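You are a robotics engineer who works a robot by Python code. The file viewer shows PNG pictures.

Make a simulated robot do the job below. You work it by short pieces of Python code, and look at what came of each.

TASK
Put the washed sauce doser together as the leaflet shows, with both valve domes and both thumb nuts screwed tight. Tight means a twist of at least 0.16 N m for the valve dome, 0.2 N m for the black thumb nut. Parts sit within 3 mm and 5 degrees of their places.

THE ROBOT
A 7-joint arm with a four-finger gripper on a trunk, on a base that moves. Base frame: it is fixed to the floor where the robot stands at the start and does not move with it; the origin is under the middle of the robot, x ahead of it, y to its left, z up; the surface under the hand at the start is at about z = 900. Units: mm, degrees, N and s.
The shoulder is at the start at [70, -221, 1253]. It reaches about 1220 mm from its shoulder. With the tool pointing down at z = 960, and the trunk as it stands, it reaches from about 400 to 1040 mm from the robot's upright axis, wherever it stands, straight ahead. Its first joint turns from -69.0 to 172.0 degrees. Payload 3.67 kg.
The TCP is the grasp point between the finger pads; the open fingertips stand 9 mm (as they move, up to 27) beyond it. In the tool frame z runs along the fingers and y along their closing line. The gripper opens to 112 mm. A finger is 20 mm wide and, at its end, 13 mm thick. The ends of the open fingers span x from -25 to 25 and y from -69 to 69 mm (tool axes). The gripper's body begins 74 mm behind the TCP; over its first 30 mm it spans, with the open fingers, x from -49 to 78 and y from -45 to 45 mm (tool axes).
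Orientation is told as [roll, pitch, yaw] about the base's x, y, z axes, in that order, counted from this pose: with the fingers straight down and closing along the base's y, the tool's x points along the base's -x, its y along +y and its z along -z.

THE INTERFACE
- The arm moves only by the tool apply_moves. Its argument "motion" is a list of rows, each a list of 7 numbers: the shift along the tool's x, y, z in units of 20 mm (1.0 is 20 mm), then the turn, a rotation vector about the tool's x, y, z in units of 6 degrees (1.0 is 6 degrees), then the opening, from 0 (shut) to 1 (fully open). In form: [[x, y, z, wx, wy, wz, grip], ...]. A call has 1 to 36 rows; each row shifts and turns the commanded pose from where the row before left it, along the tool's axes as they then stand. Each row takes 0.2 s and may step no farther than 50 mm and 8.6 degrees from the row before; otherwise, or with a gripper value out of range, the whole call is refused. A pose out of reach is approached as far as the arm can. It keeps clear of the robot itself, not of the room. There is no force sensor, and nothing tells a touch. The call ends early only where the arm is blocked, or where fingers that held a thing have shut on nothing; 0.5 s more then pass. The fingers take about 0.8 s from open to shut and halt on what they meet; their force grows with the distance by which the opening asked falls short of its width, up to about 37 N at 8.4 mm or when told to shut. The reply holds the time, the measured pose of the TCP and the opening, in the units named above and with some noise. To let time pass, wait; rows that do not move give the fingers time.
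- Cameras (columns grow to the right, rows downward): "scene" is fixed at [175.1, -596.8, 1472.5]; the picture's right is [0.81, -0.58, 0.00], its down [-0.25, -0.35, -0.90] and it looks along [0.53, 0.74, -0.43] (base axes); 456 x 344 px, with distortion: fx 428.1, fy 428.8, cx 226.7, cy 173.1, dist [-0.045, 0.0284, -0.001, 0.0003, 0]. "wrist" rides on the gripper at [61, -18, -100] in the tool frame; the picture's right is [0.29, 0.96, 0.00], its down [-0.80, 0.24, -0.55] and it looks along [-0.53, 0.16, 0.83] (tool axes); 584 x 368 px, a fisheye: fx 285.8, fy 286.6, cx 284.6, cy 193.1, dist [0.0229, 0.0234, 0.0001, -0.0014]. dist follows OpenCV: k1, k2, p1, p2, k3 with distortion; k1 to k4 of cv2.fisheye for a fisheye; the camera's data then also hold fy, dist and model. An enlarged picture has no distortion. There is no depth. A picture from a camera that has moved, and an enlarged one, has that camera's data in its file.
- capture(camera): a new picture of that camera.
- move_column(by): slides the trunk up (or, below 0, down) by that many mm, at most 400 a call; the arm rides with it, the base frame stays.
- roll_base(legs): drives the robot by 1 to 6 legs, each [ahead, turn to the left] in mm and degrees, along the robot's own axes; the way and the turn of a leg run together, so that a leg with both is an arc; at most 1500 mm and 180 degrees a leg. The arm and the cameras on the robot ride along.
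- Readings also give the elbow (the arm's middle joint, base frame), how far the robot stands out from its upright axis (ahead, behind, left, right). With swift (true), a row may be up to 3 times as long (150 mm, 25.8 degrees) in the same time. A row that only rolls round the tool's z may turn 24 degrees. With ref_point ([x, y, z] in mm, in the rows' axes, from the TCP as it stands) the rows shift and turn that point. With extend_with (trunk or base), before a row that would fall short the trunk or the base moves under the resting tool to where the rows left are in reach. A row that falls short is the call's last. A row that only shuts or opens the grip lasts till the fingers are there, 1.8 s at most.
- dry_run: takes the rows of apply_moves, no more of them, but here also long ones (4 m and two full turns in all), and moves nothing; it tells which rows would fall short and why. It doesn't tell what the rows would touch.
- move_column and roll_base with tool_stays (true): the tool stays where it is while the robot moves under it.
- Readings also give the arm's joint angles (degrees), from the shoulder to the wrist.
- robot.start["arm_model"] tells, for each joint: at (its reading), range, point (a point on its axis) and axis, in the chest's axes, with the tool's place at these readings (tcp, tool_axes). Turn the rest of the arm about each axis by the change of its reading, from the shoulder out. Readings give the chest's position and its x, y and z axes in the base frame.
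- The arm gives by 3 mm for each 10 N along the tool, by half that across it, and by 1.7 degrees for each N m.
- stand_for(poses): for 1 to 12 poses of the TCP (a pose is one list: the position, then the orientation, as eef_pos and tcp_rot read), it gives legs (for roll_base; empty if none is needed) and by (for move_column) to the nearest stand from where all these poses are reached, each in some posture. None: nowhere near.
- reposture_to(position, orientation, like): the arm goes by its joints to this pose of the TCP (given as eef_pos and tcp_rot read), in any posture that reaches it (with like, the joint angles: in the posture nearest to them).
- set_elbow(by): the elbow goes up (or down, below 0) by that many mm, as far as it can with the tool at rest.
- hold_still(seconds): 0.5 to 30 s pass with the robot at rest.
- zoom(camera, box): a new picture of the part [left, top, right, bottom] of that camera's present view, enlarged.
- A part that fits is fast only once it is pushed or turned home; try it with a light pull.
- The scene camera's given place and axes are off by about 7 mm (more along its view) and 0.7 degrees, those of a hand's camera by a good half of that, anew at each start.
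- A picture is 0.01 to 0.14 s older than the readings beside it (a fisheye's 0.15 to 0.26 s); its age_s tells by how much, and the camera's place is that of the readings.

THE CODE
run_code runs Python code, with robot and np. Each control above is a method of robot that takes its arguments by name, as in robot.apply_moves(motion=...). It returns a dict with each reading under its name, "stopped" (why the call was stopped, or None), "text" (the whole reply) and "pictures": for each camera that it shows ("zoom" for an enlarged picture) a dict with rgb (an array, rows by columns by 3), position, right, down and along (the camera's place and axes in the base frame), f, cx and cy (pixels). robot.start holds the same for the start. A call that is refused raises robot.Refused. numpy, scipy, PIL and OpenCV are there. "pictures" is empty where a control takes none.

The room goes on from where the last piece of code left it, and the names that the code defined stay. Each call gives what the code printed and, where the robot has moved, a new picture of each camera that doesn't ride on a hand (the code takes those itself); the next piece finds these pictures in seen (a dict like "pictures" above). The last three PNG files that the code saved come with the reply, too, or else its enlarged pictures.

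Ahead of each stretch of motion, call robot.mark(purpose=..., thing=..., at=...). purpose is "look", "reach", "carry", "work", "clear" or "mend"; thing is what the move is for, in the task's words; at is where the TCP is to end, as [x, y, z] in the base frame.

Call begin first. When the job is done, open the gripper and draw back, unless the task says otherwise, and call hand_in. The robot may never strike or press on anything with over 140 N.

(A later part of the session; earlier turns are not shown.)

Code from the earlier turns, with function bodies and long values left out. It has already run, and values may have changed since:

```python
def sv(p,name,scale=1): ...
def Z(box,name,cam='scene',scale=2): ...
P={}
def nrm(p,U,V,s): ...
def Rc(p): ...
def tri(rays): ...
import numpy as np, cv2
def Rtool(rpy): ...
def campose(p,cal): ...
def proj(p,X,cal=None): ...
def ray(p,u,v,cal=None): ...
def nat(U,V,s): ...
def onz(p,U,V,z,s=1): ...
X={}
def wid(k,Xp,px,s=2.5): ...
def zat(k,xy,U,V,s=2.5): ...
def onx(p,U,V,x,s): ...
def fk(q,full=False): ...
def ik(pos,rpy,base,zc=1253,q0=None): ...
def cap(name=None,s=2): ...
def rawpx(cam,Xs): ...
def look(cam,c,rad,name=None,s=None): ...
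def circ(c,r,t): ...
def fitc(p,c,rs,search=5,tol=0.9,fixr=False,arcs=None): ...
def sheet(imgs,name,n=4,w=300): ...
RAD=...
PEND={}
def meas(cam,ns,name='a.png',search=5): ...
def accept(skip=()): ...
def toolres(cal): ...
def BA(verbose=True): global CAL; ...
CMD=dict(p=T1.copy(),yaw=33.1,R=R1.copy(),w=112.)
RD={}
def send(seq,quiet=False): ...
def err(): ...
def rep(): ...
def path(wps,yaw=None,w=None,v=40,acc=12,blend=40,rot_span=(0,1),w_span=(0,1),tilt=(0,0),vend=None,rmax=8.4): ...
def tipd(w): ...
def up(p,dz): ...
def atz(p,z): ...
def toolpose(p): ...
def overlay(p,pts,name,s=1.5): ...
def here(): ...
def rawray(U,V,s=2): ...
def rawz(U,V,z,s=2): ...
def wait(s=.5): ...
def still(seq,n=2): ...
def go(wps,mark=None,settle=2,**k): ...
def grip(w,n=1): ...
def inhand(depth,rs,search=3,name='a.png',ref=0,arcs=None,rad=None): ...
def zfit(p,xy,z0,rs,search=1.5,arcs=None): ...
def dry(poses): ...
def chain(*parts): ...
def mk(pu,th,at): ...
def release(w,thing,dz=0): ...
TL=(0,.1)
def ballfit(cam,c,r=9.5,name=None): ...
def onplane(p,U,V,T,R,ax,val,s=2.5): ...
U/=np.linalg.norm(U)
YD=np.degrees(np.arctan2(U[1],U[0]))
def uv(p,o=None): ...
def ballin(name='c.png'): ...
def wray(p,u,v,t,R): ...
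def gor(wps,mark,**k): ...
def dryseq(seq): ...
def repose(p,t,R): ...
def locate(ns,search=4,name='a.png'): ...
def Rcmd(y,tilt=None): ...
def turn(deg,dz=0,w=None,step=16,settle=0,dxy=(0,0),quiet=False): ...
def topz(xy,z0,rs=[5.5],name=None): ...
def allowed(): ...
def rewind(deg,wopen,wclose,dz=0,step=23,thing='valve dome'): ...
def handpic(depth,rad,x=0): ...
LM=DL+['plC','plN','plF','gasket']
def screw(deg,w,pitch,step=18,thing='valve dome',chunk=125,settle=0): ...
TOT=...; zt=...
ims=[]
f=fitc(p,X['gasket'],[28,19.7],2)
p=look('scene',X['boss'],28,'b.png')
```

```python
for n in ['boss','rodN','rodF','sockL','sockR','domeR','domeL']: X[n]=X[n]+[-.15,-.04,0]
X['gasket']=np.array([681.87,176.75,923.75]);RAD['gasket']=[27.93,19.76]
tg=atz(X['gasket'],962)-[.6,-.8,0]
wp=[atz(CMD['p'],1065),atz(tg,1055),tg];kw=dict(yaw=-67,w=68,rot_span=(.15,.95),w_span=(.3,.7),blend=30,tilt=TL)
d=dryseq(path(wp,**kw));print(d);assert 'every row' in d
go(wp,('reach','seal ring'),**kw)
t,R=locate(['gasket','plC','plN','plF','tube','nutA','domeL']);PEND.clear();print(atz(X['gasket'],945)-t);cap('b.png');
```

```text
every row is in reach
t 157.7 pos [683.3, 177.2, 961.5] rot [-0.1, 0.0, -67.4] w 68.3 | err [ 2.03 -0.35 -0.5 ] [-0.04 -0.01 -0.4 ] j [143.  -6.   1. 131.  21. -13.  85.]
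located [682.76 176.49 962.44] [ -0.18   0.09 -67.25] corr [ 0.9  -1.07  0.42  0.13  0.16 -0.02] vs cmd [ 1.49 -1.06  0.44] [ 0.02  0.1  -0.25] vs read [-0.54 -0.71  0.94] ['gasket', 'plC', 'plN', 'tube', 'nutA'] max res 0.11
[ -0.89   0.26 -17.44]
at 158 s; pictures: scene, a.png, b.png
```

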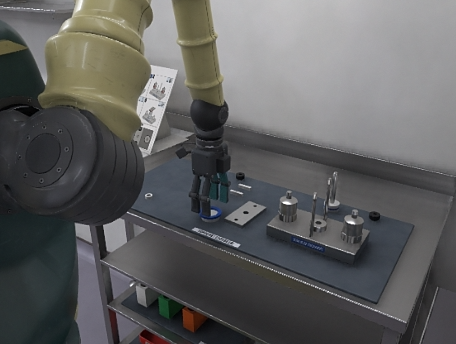

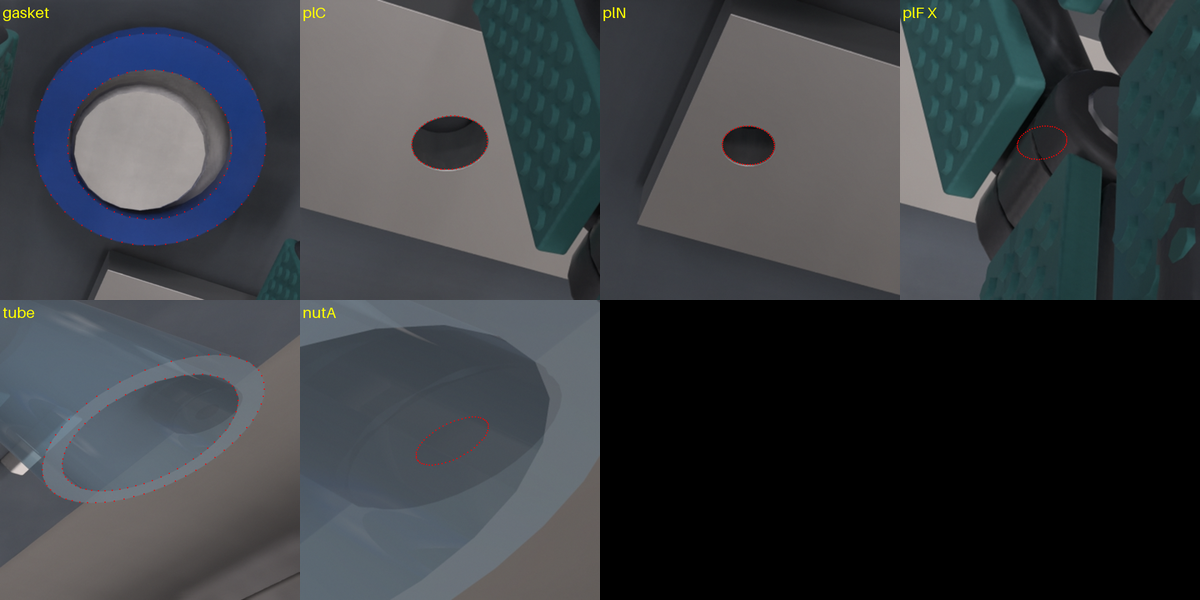

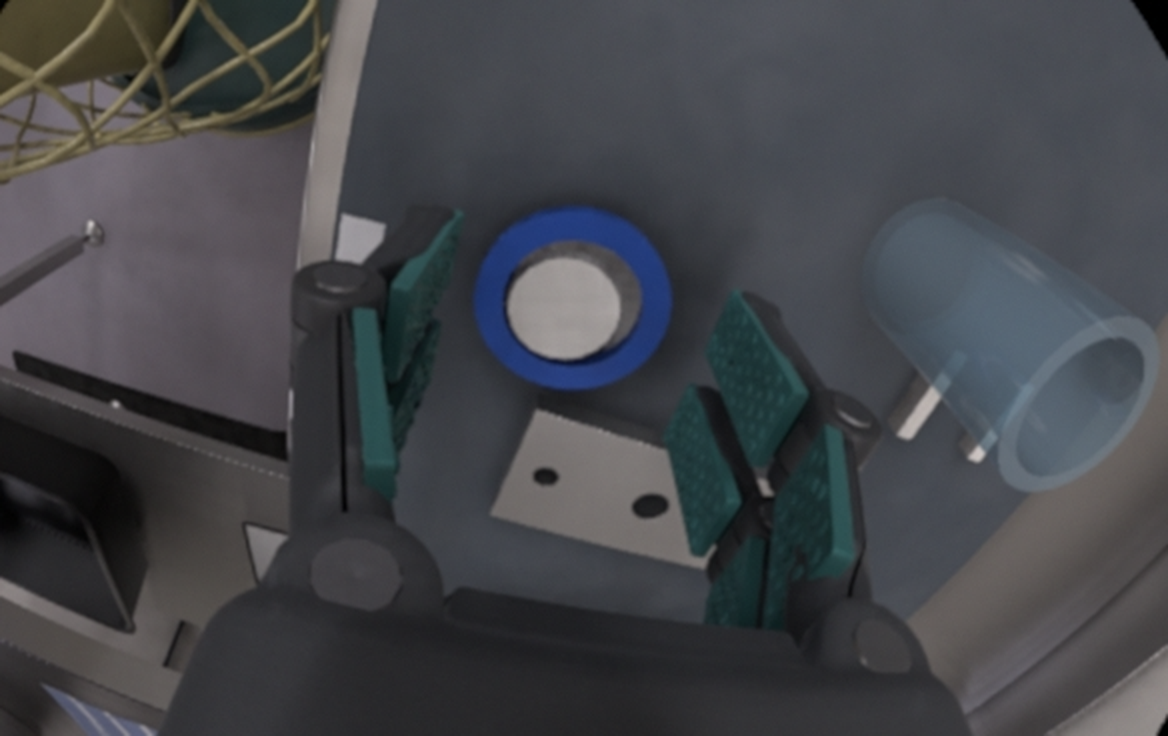

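```python
go([CMD['p']+atz(X['gasket'],944.6)-t],('reach','seal ring'),tilt=TL,acc=4,v=8,settle=0)
grip(50.5,1)
h=inhand(20.9,[27.93,19.76],name='c.png',search=2);look('scene',X['gasket'],45,'b.png');
```

```text
t 158.8 pos [682.7, 178.7, 943.4] rot [-0.1, 0.0, -67.4] w 68.3 | err [ 2.32  0.89 -0.76] [-0.04 -0.01 -0.4 ] j [141.  -6.   1. 130.  21. -11.  85.]
t 159.6 pos [682.6, 178.3, 943.5] rot [-0.1, 0.0, -67.4] w 54.1 | err [ 2.22  0.49 -0.66] [-0.04 -0.01 -0.4 ] j [141.  -6.   1. 130.  21. -11.  85.]
in hand: at given depth [-1.12 -0.02 20.9 ] r [27.89 19.78] inl 0.88 | by size [-1.21  0.01 21.07]
at 160 s; pictures: scene, c.png, b.png
```

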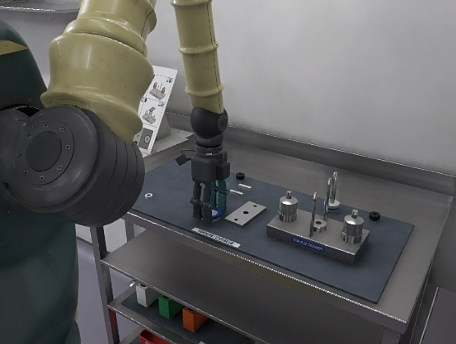

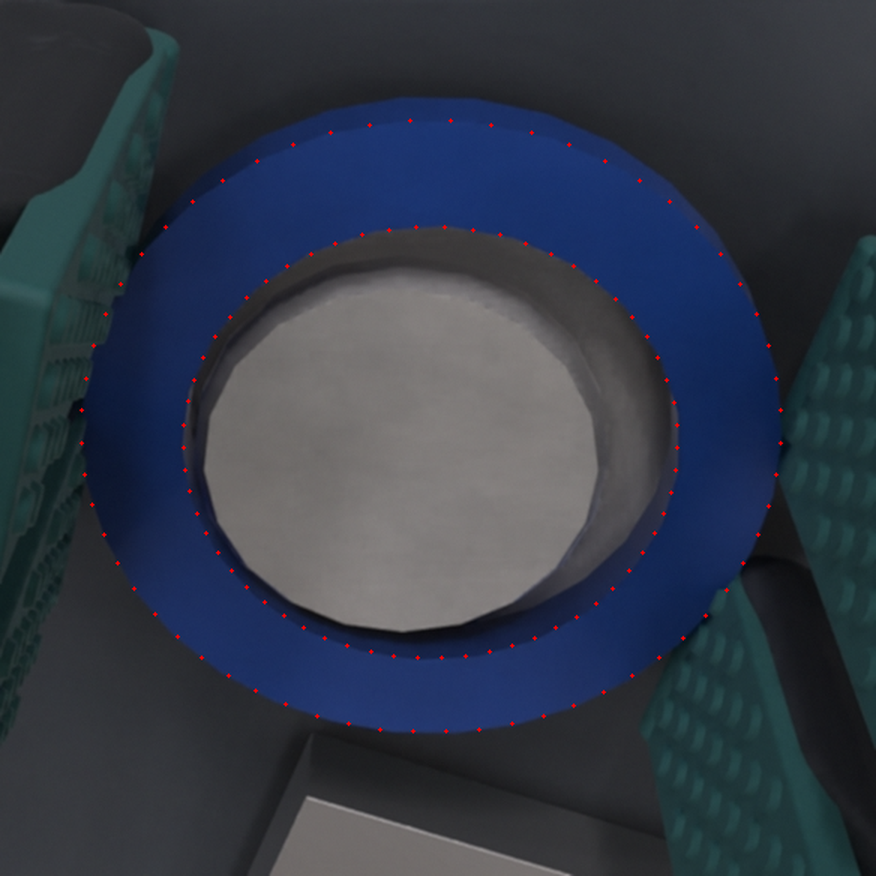

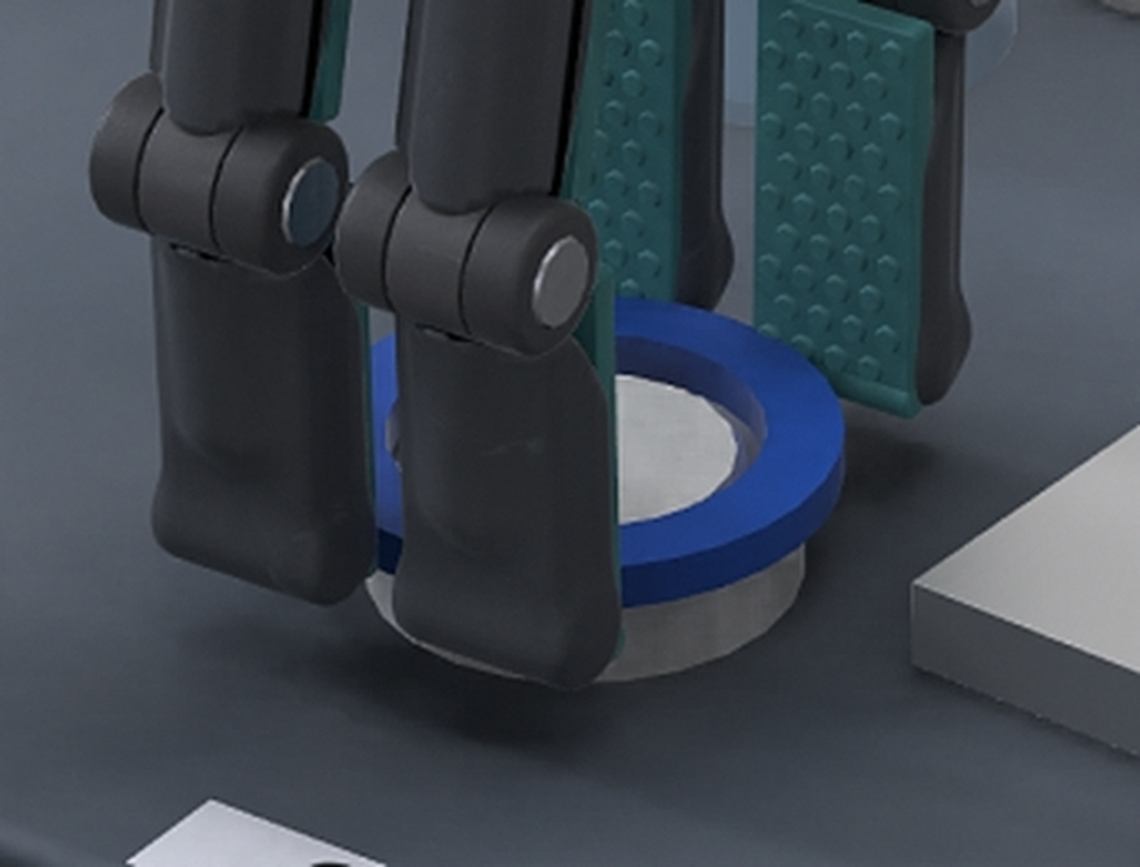

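```python
tg=atz(X['boss'],952.7+26+7)-1.15*U-[.7,-1,0.3]
wp=[atz(CMD['p'],1125),atz(tg,1125),tg];kw=dict(yaw=YD+.3,rot_span=(.1,.62),blend=42,tilt=TL,vend=6,v=35,acc=10)
d=dryseq(path(wp,**kw));print(d);assert 'every row' in d
go(wp,('carry','seal ring'),**kw)
DL=['boss','rodN','rodF','domeR','domeL']
t,R=locate(DL+['plC','plN','plF','nutB','piston']);PEND.clear();h=inhand(21,[27.93,19.76],name='c.png',search=2);print(X['boss']-(t+R@(h+[0,0,5])))
look('scene',up(X['boss'],65),95,'b.png');
```

```text
every row is in reach
t 165.1 pos [828.2, -47.3, 984.2] rot [-0.1, 0.0, 20.6] w 54.1 | err [ 0.23 -1.   -1.2 ] [-0.09 -0.14 -0.44] j [150.  26. -16. 124. -38. -23.  21.]
located [827.37 -48.02 985.07] [-0.09 -0.01 20.54] corr [-1.03 -1.45  0.74 -0.06  0.06 -0.1 ] vs cmd [-0.61 -1.72 -0.33] [-0.08 -0.15 -0.5 ] vs read [-0.83 -0.72  0.87] ['boss', 'rodN', 'domeR', 'domeL', 'plC', 'plN', 'plF'] max res 0.23
in hand: at given depth [-1.17 -0.   21.  ] r [27.9  19.83] inl 0.65 | by size [-1.25  0.03 21.16]
[ 1.2   0.7  -6.13]
at 165 s; pictures: scene, a.png, c.png, b.png
```

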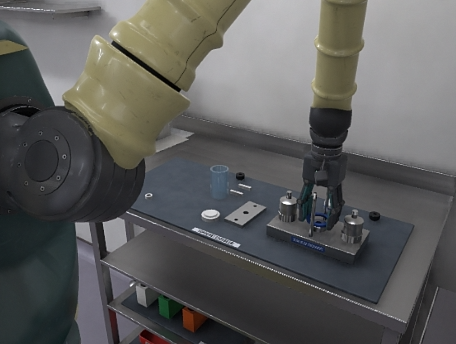

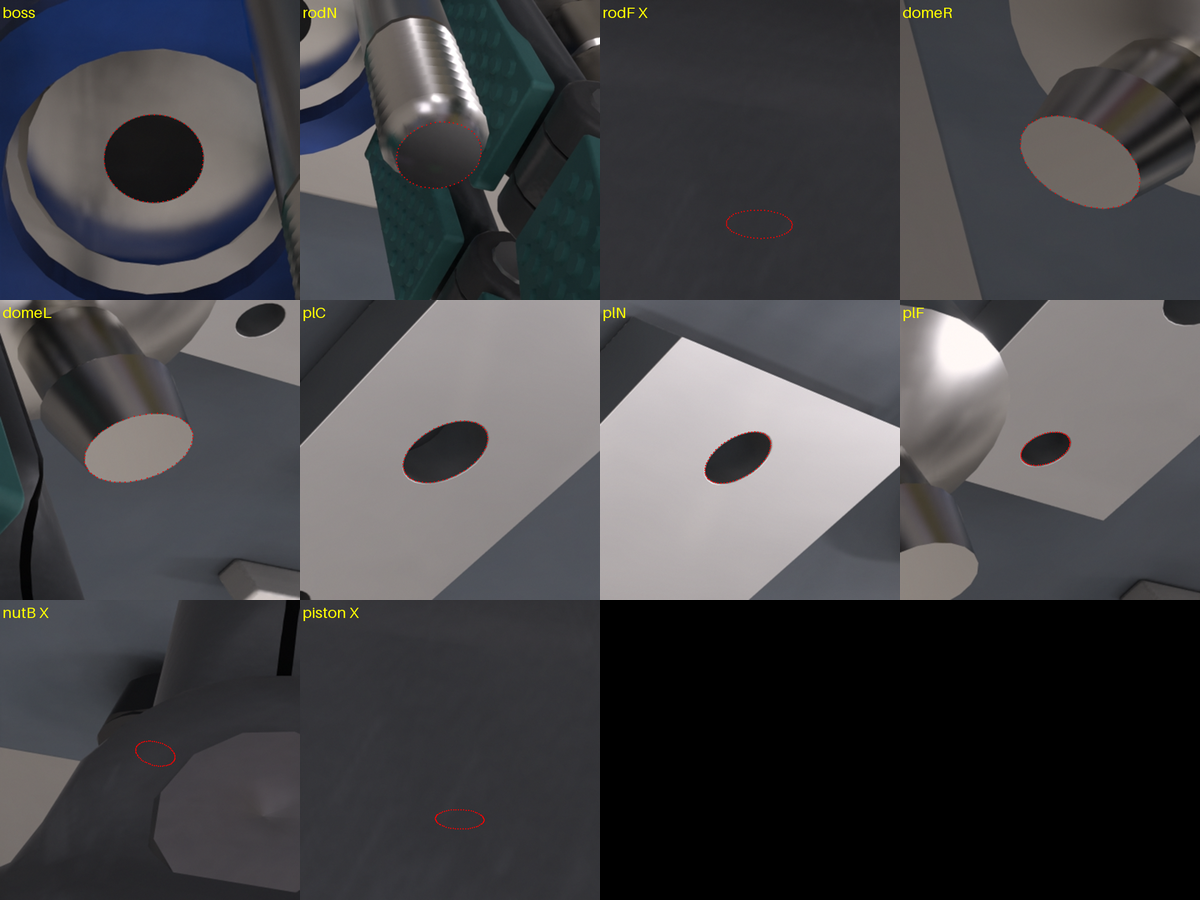

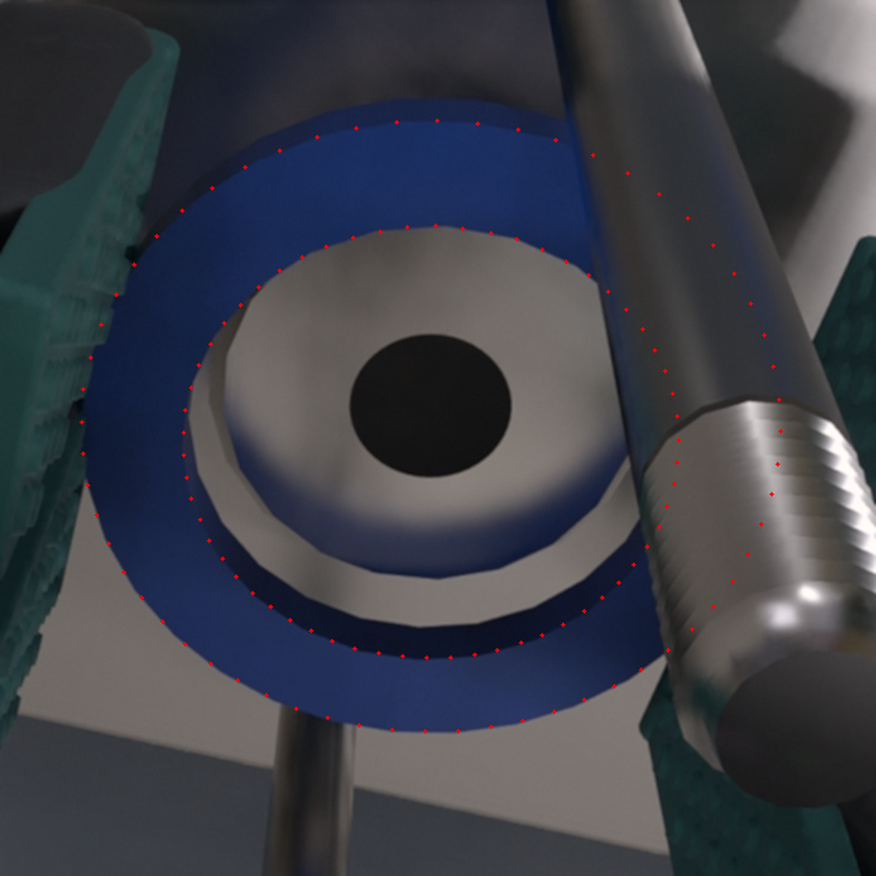

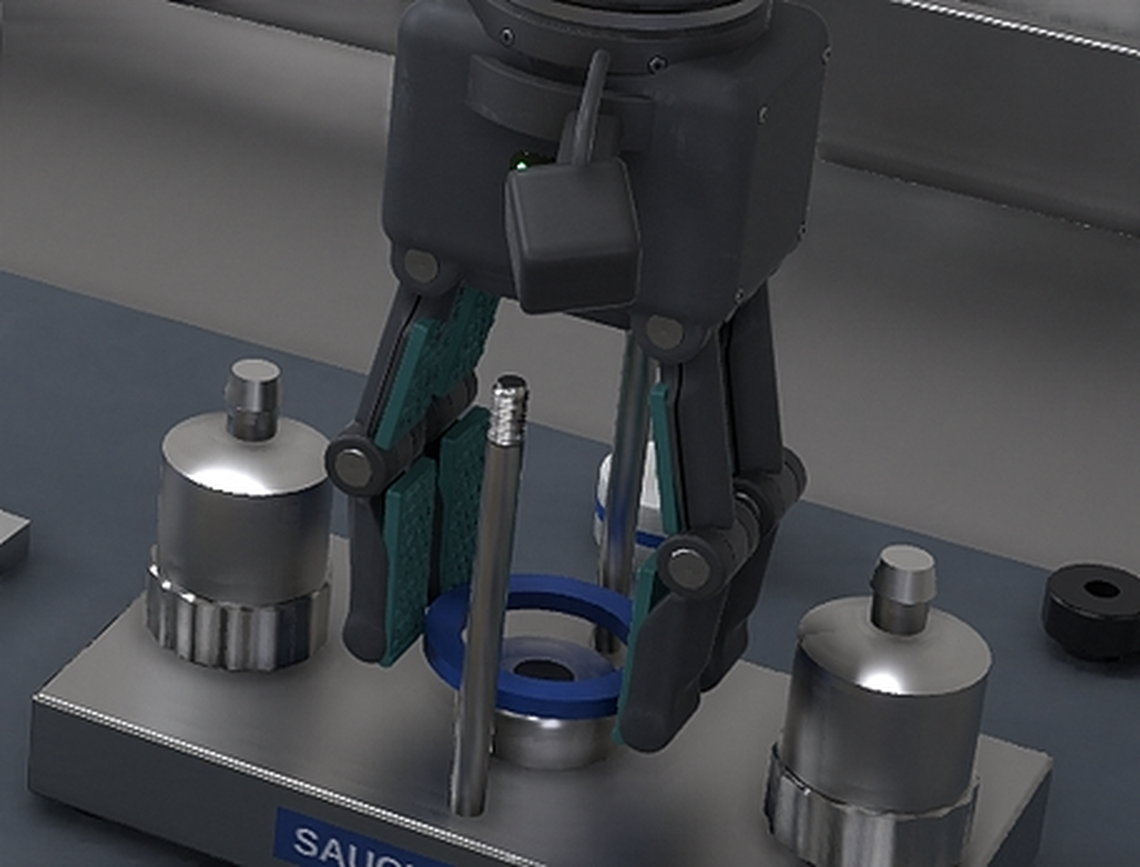

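```python
a=CMD['p']+[1.05,.55,-3]
go([a,up(a,968.0-t[2]+3)],('carry','seal ring'),tilt=TL,acc=2.5,v=3.5,blend=1)
t,R=locate(DL+['plC','plN','plF'],name=None);PEND.clear();h=inhand(21,[27.93,19.76],name='c.png',search=2);print((t+R@(h+[0,0,5]))-atz(X['boss'],939.55))
look('scene',up(X['boss'],0),50,'b.png');
```

```text
t 166.8 pos [829.9, -45.8, 966.4] rot [-0.1, 0.0, 20.6] w 54.1 | err [ 0.88 -0.05 -1.93] [-0.09 -0.14 -0.44] j [148.  26. -15. 124. -38. -21.  21.]
located [828.1  -46.87 968.35] [-0.08 -0.02 20.52] corr [-0.8  -0.86  0.58 -0.02  0.02 -0.15] vs cmd [-0.93 -1.11  0.01] [-0.07 -0.14 -0.52] vs read [-1.8  -1.07  1.95] ['boss', 'rodN', 'domeR', 'domeL', 'plC', 'plN'] max res 0.19
in hand: at given depth [-1.17 -0.02 21.  ] r [27.89 19.8 ] inl 0.52 | by size [-1.29  0.01 21.21]
[-0.43  0.46  2.59]
at 167 s; pictures: scene, c.png, b.png
```

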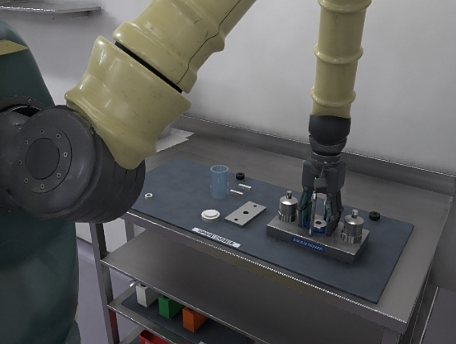

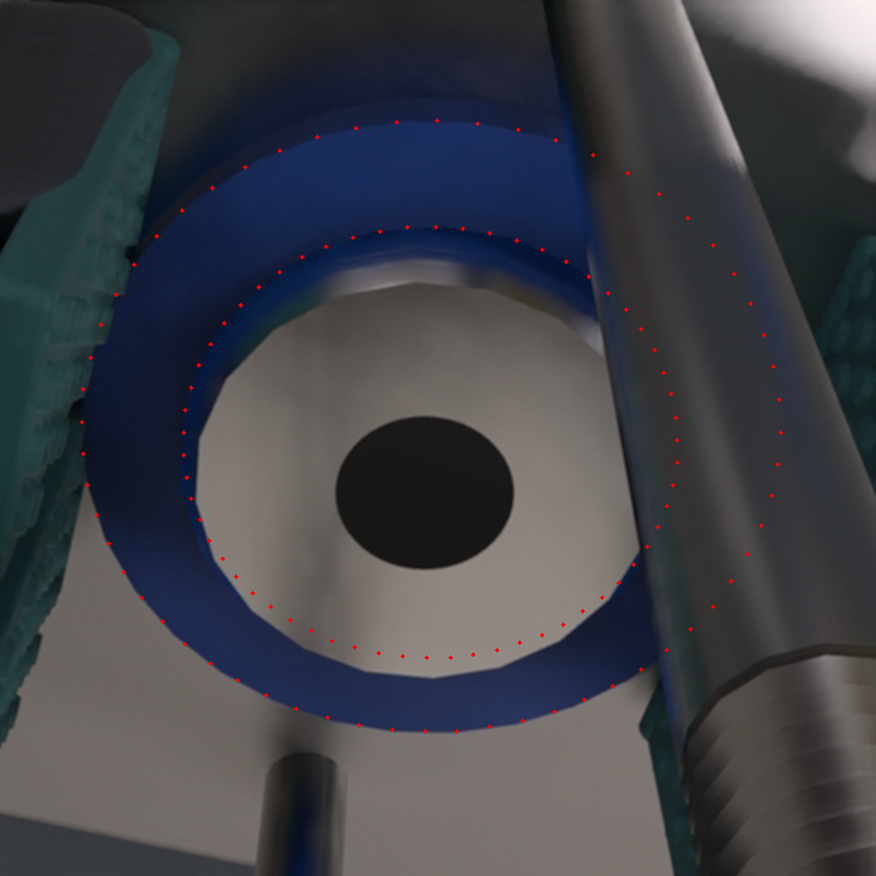

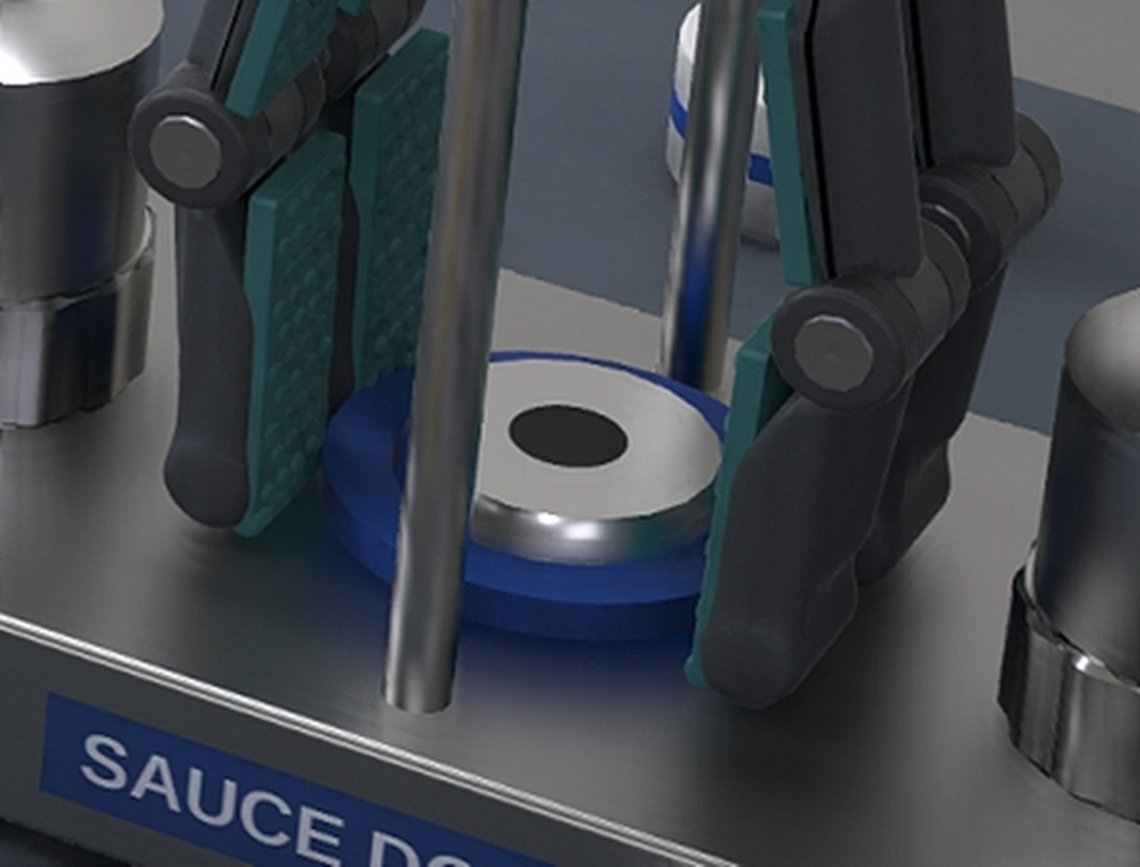

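```python
release(61,'seal ring',-1.2)
tg=atz(X['tube'],983)-[1,-1.2,0.3]
wp=[atz(CMD['p'],1120),atz(tg,1120),tg];kw=dict(w=66,w_span=(.4,.6),blend=42,tilt=TL,vend=8,acc=10)
d=dryseq(path(wp,**kw));print(d);assert 'every row' in d
go(wp,('reach','clear cylinder'),**kw)
h=inhand(-5.7,[24.95,19.85],name='c.png',search=3)
p=look('scene',up(X['boss'],-5),35,'b.png');q,im=zfit(p,X['boss'],944.55,[27.93]);im.save('a.png')
```

```text
t 167.5 pos [828.7, -46.3, 965.4] rot [0.0, 0.0, 20.6] w 61.2 | err [-0.32 -0.55 -1.73] [-0.   -0.1  -0.44] j [148.  26. -15. 124. -38. -21.  21.]
every row is in reach
t 172.0 pos [767.7, 260.6, 982.3] rot [0.2, -0.2, 20.5] w 67.0 | err [ 1.51  0.29 -0.4 ] [ 0.26 -0.22 -0.54] j [139.   4.  10. 115. -22. -26.  37.]
in hand: at given depth [ 0.57  0.76 -5.7 ] r [25.03 19.89] inl 0.97 | by size [ 0.8   0.69 -6.03]
zfit [829.61 -46.73 944.3 ] side 0.21 r [27.85] inl 0.70
at 172 s; pictures: scene, c.png, b.png, a.png
```

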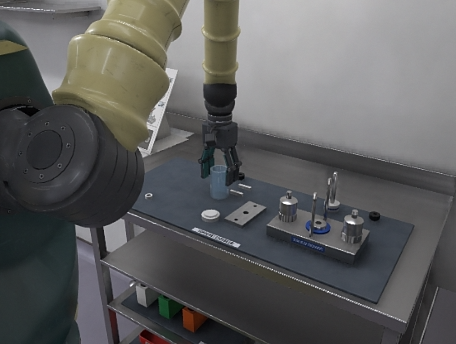

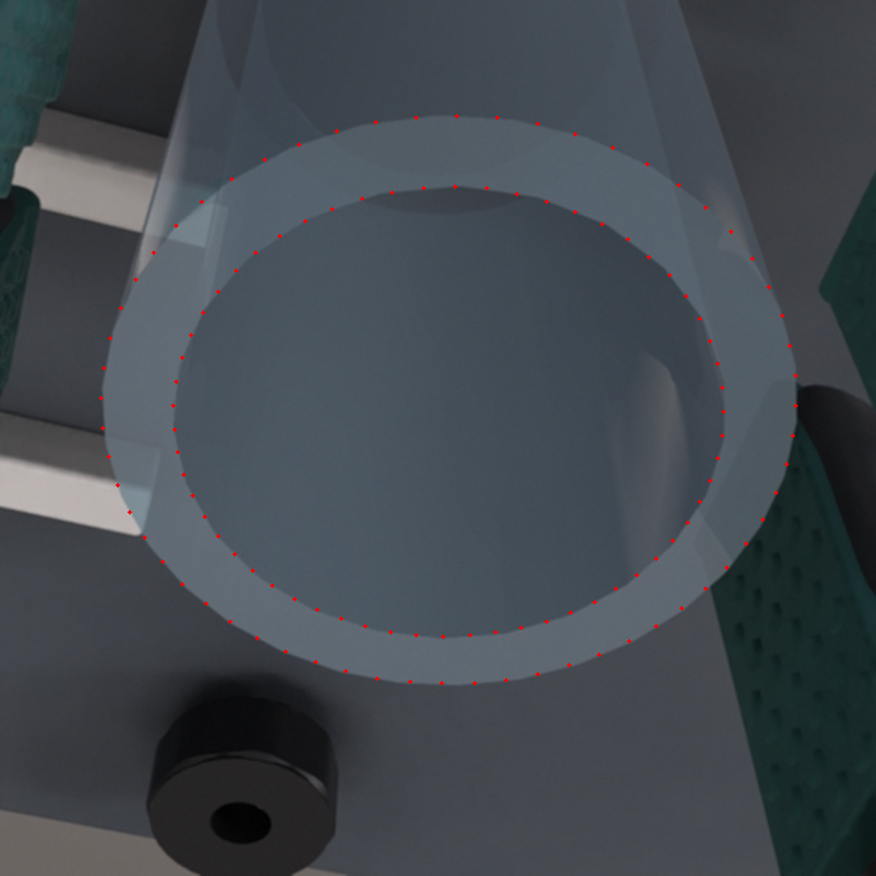

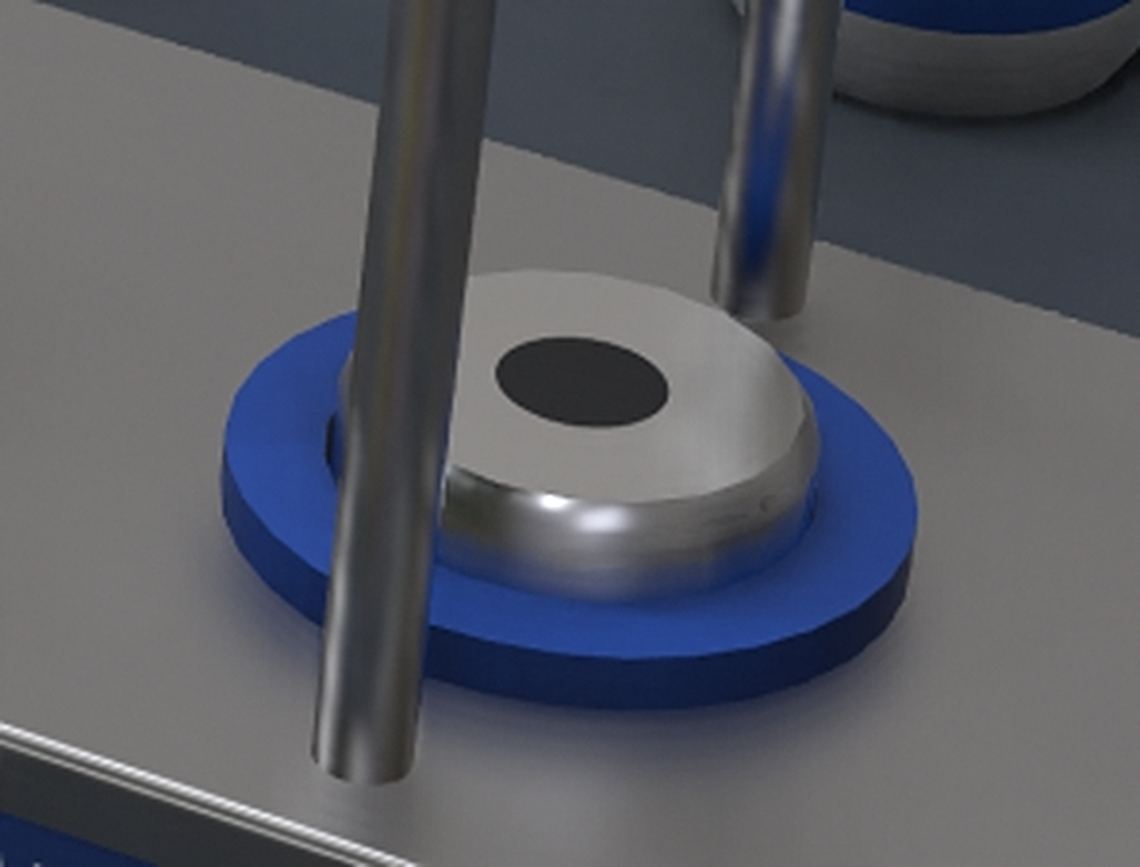

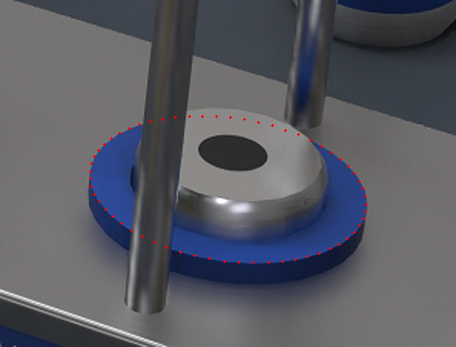

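```python
send([(CMD['p']+CMD['R']@[.7,.7,0],CMD['R'],43.5,CMD['yaw'])]);assert 46<RD['grip_width']<51
tg=atz(X['boss'],952.7+74+7)-[-.4,-1.4,0]
wp=[atz(CMD['p'],1145),atz(tg,1145),tg];kw=dict(blend=55,tilt=TL,vend=6,acc=10)
d=dryseq(path(wp,**kw));print(d);assert 'every row' in d
go(wp,('carry','clear cylinder'),**kw)
t,R=locate(DL+['plC','plN','plF','nutB','piston']);PEND.clear();h=inhand(-6,[24.95,19.85],name='c.png',search=2);print(X['boss']-(t+R@(h+[0,0,80])))
p=look('scene',up(X['boss'],5),35,'b.png');
```

```text
t 172.6 pos [767.9, 260.8, 980.5] rot [0.1, -0.1, 20.5] w 48.3 | err [ 2.62  0.09 -2.2 ] [ 0.13 -0.16 -0.54] j [139.   4.  10. 115. -22. -26.  37.]
every row is in reach
t 176.9 pos [831.1, -46.0, 1032.5] rot [0.2, -0.1, 20.5] w 48.3 | err [ 0.95 -0.51 -1.2 ] [ 0.22 -0.12 -0.54] j [156.  27. -15. 124. -37. -29.  20.]
located [ 829.53  -46.4  1033.27] [ 0.02  0.02 20.47] corr [-1.02  0.35  0.77 -0.08  0.02 -0.08] vs cmd [-0.62 -0.91 -0.43] [ 0.02 -0.07 -0.57] vs read [-1.57 -0.4   0.77] ['boss', 'rodN', 'rodF', 'domeR', 'plC', 'plN', 'plF'] max res 0.14
in hand: at given depth [-0.26  0.21 -6.  ] r [25.11 19.94] inl 0.87 | by size [ 0.18  0.08 -6.63]
[ 0.45 -0.52 -7.13]
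at 177 s; pictures: scene, a.png, c.png, b.png
```

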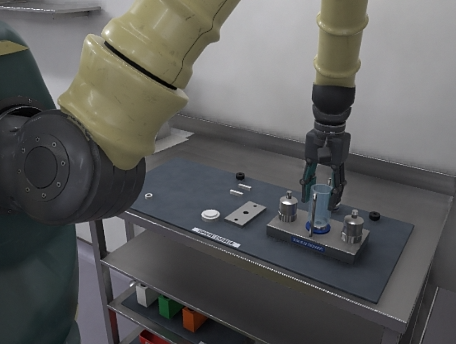

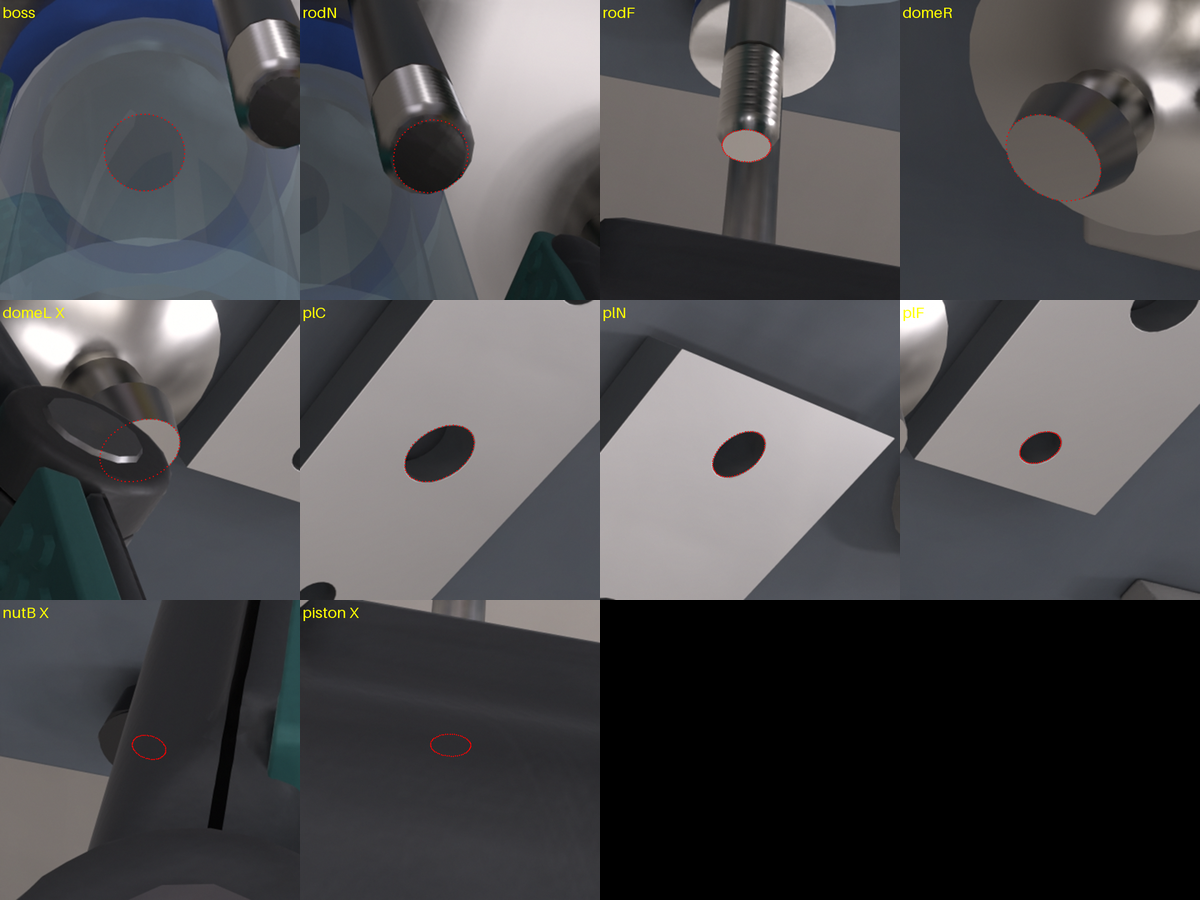

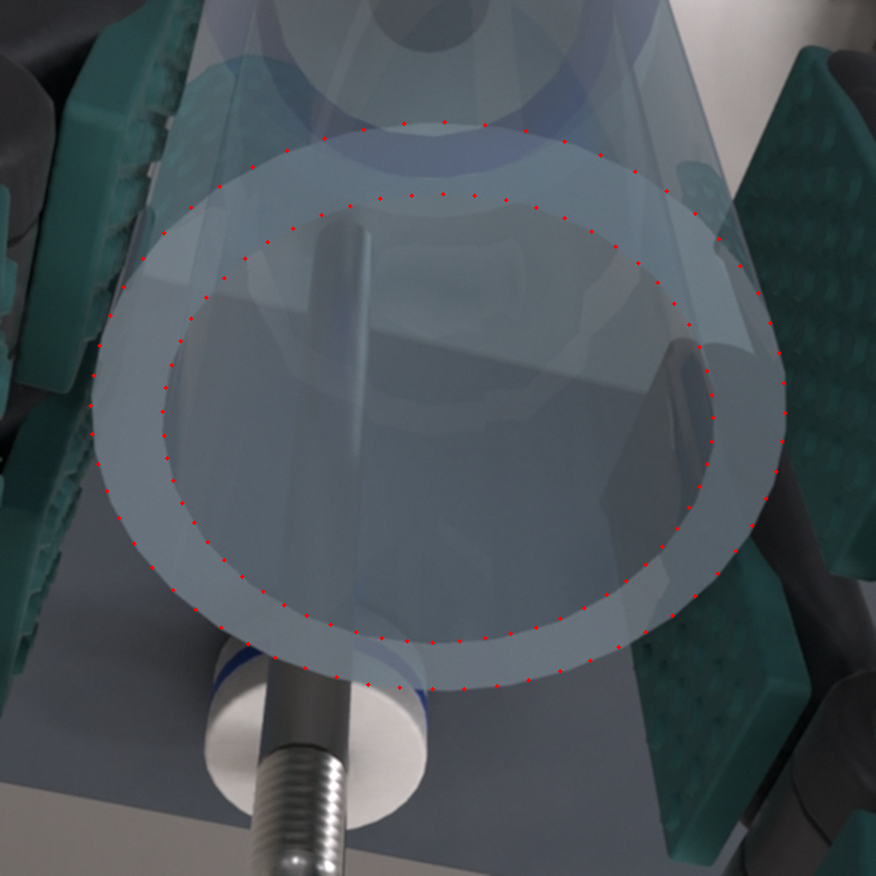

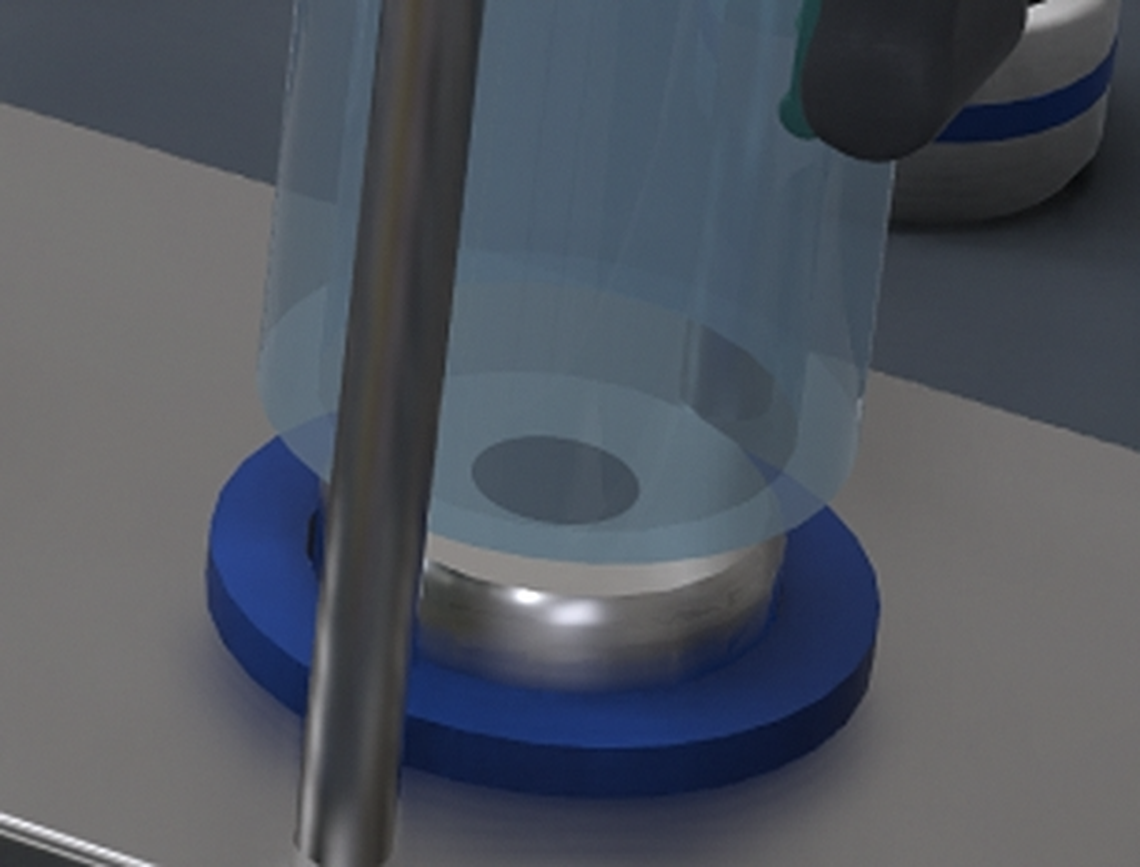

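```python
a=CMD['p']+[.45,-.55,-3]
go([a,up(a,-4.1-8.3-2.5)],('carry','clear cylinder'),tilt=TL,acc=2.5,v=4,blend=1)
t,R=locate(DL+['plC','plN','plF'],name=None);PEND.clear();h=inhand(-6.5,[24.95,19.85],name='c.png',search=2);print('tube top',t+R@h,t+R@h-X['boss'])
look('scene',up(X['boss'],0),35,'b.png');
p=look('scene',up(X['piston'],-55),62,'a.png');
print('piston rod',wid('s4',up(X['piston'],-30),73),wid('s4',up(X['piston'],-80),69))
```

```text
t 178.6 pos [829.3, -46.7, 1016.3] rot [0.2, -0.2, 20.5] w 48.3 | err [-1.3  -0.66  0.5 ] [ 0.26 -0.22 -0.54] j [154.  27. -15. 124. -38. -27.  20.]
located [ 829.42  -47.37 1017.65] [ 0.11 -0.05 20.5 ] corr [-0.76 -0.54  0.68 -0.04  0.   -0.05] vs cmd [-1.17 -1.32  1.85] [ 0.13 -0.11 -0.53] vs read [ 0.12 -0.67  1.35] ['boss', 'rodN', 'domeR', 'domeL', 'plC', 'plN', 'plF'] max res 0.28
in hand: at given depth [ 0.02  0.19 -6.5 ] r [25.   19.86] inl 0.88 | by size [ 0.16  0.15 -6.7 ]
tube top [ 829.22  -47.3  1024.35] [-0.53 -0.4  71.58]
piston rod 11.575969164658765 11.172493296776176
at 179 s; pictures: scene, c.png, b.png, a.png
```

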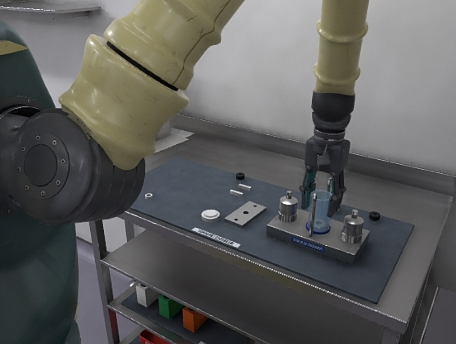

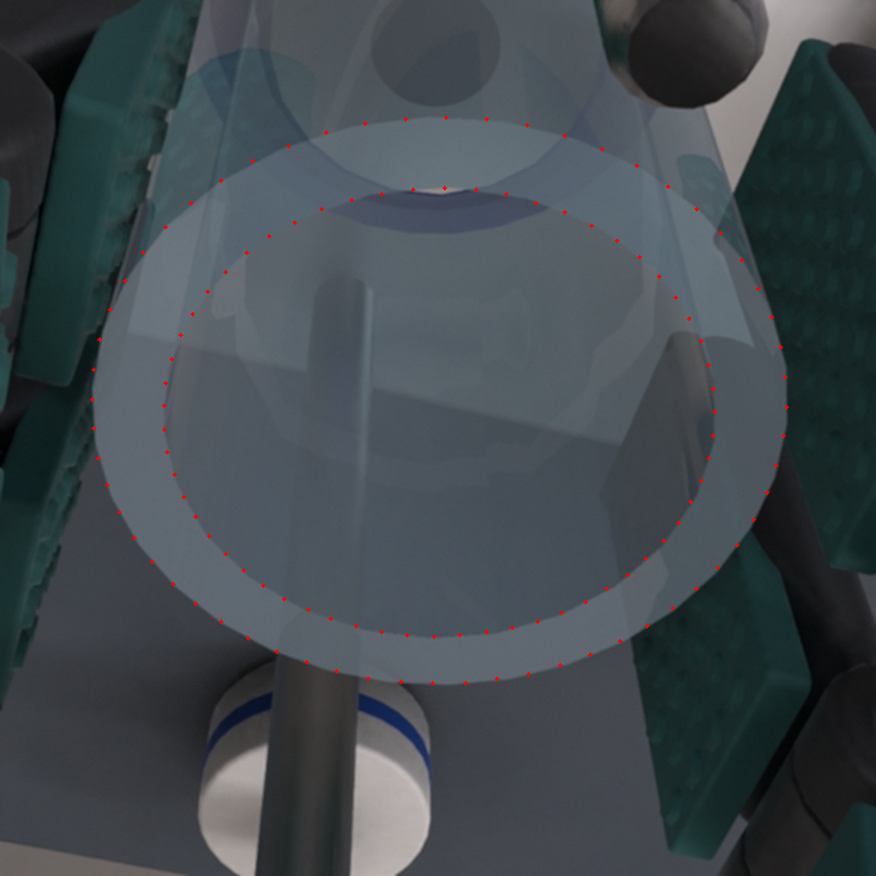

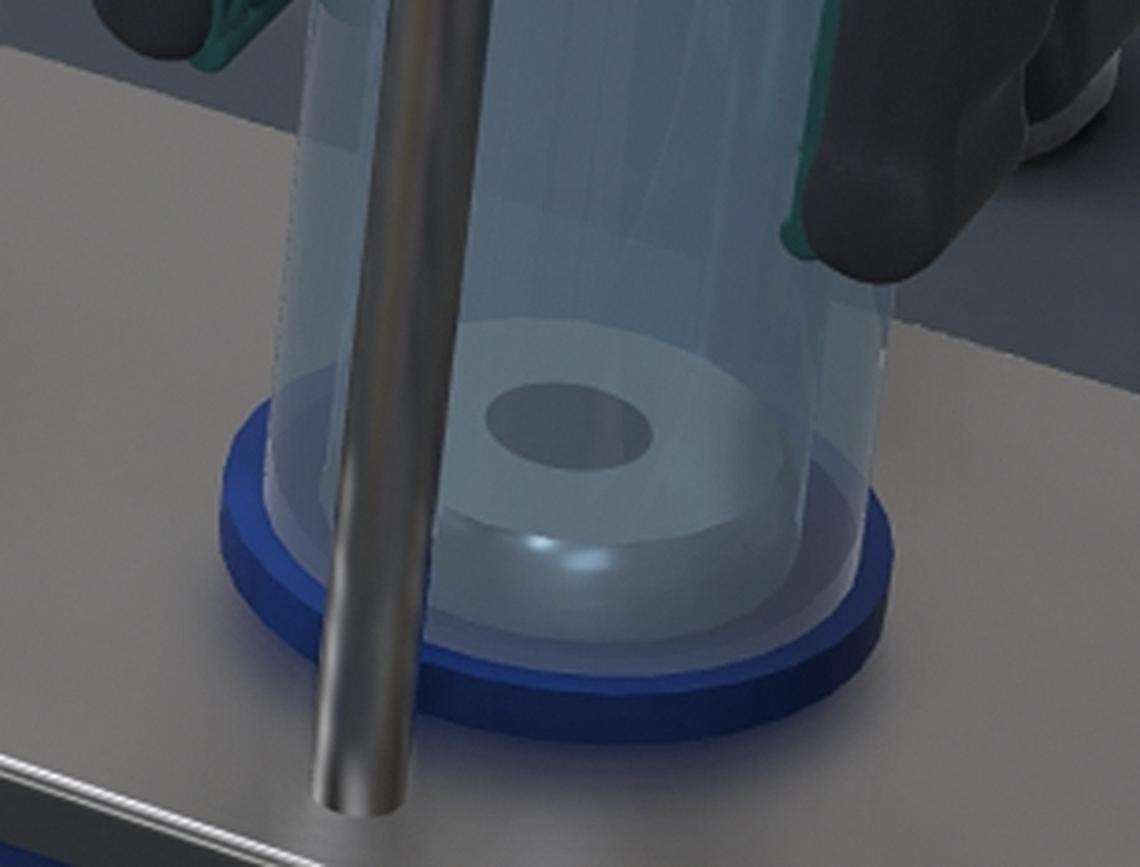

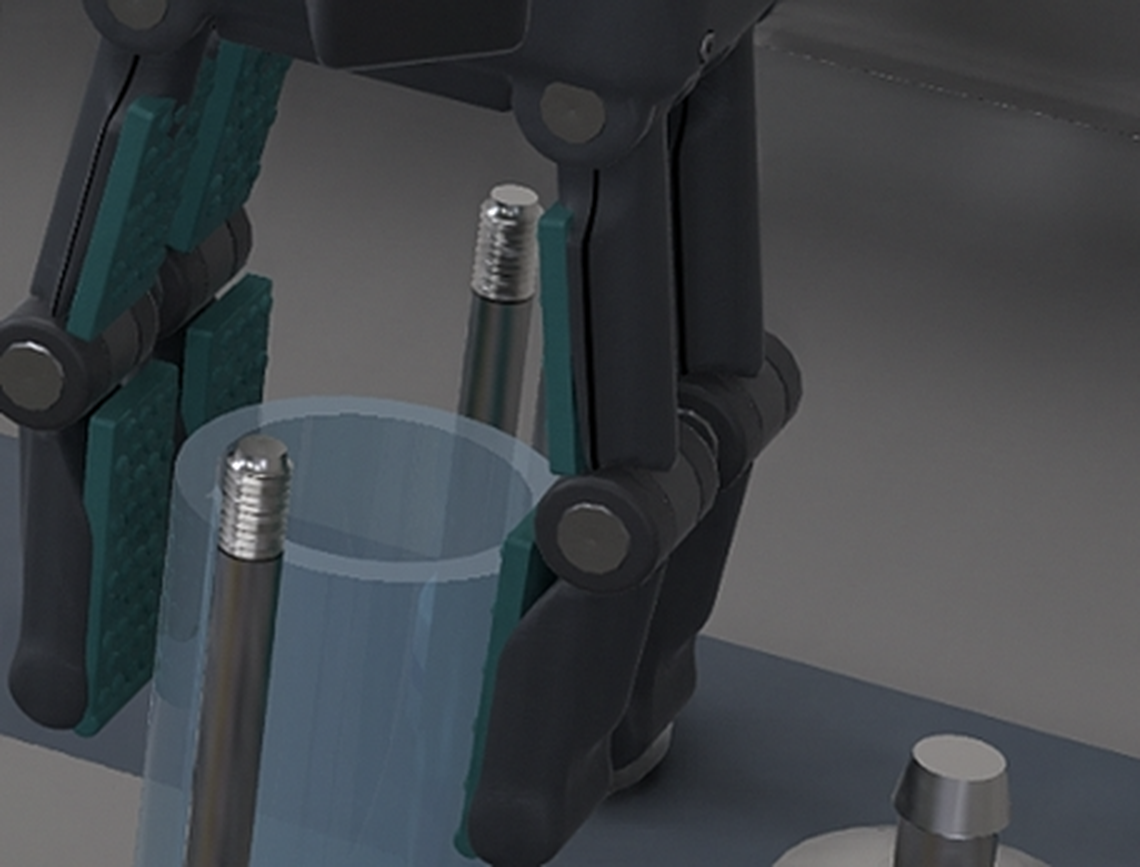

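```python
release(60,'clear cylinder',2)
tg=atz(X['piston'],1014.9)+11.5*U-[-.3,-1.3,-.3]
wp=[atz(CMD['p'],1105),atz(tg,1105),tg];kw=dict(w=28,w_span=(.35,.7),blend=30,tilt=TL,vend=8,acc=10)
d=dryseq(path(wp,**kw));print(d);assert 'every row' in d
go(wp,('reach','piston'),**kw)
t,R=locate(['piston','nutB','nutA','plC','plF','rodF']);PEND.clear();print((X['piston']-t)@R);cap('b.png')
X['cyl']=np.array([829.3,-47.3,1024.4]);RAD['cyl']=[24.95,19.85]
meas('scene',['cyl','rodN','rodF','domeL','domeR'],'c.png',2);PEND.clear()
```

```text
t 179.3 pos [830.5, -47.0, 1016.4] rot [0.3, -0.1, 20.5] w 59.9 | err [-0.1  -0.96 -1.4 ] [ 0.32 -0.09 -0.54] j [154.  27. -16. 124. -38. -27.  20.]
every row is in reach
t 182.2 pos [971.5, 29.8, 1014.0] rot [-0.2, 0.1, 20.5] w 27.6 | err [ 1.16 -1.14 -1.2 ] [-0.22 -0.08 -0.54] j [142.  28.  -4. 102. -31. -39.  16.]
located [ 969.96   28.32 1014.96] [-0.11  0.08 20.53] corr [-0.76 -0.5   0.32  0.1  -0.02 -0.08] vs cmd [-0.38 -2.62 -0.24] [-0.14 -0.06 -0.5 ] vs read [-1.54 -1.48  0.96] ['piston', 'nutB', 'nutA', 'plC', 'plF'] max res 0.04
[10.97  1.16 -1.64]
cyl [ 829.19  -47.61 1024.4 ] d [-0.11 -0.31] r [24.92 19.82] rms 0.09 inl 0.76
rodN [ 790.81  -61.81 1048.25] d [ 0.43 -0.38] r [2.94] rms 0.07 inl 0.91
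rodF [ 868.96  -31.87 1048.36] d [-0.1 -0.2] r [2.91] rms 0.09 inl 0.68
domeL [ 801.77   25.66 1009.75] d [0.09 0.2 ] r [5.49] rms 0.07 inl 0.97
domeR [ 857.95 -119.49 1009.56] d [0.26 0.06] r [5.5] rms 0.06 inl 0.96
at 182 s; pictures: scene, a.png, b.png, c.png
```

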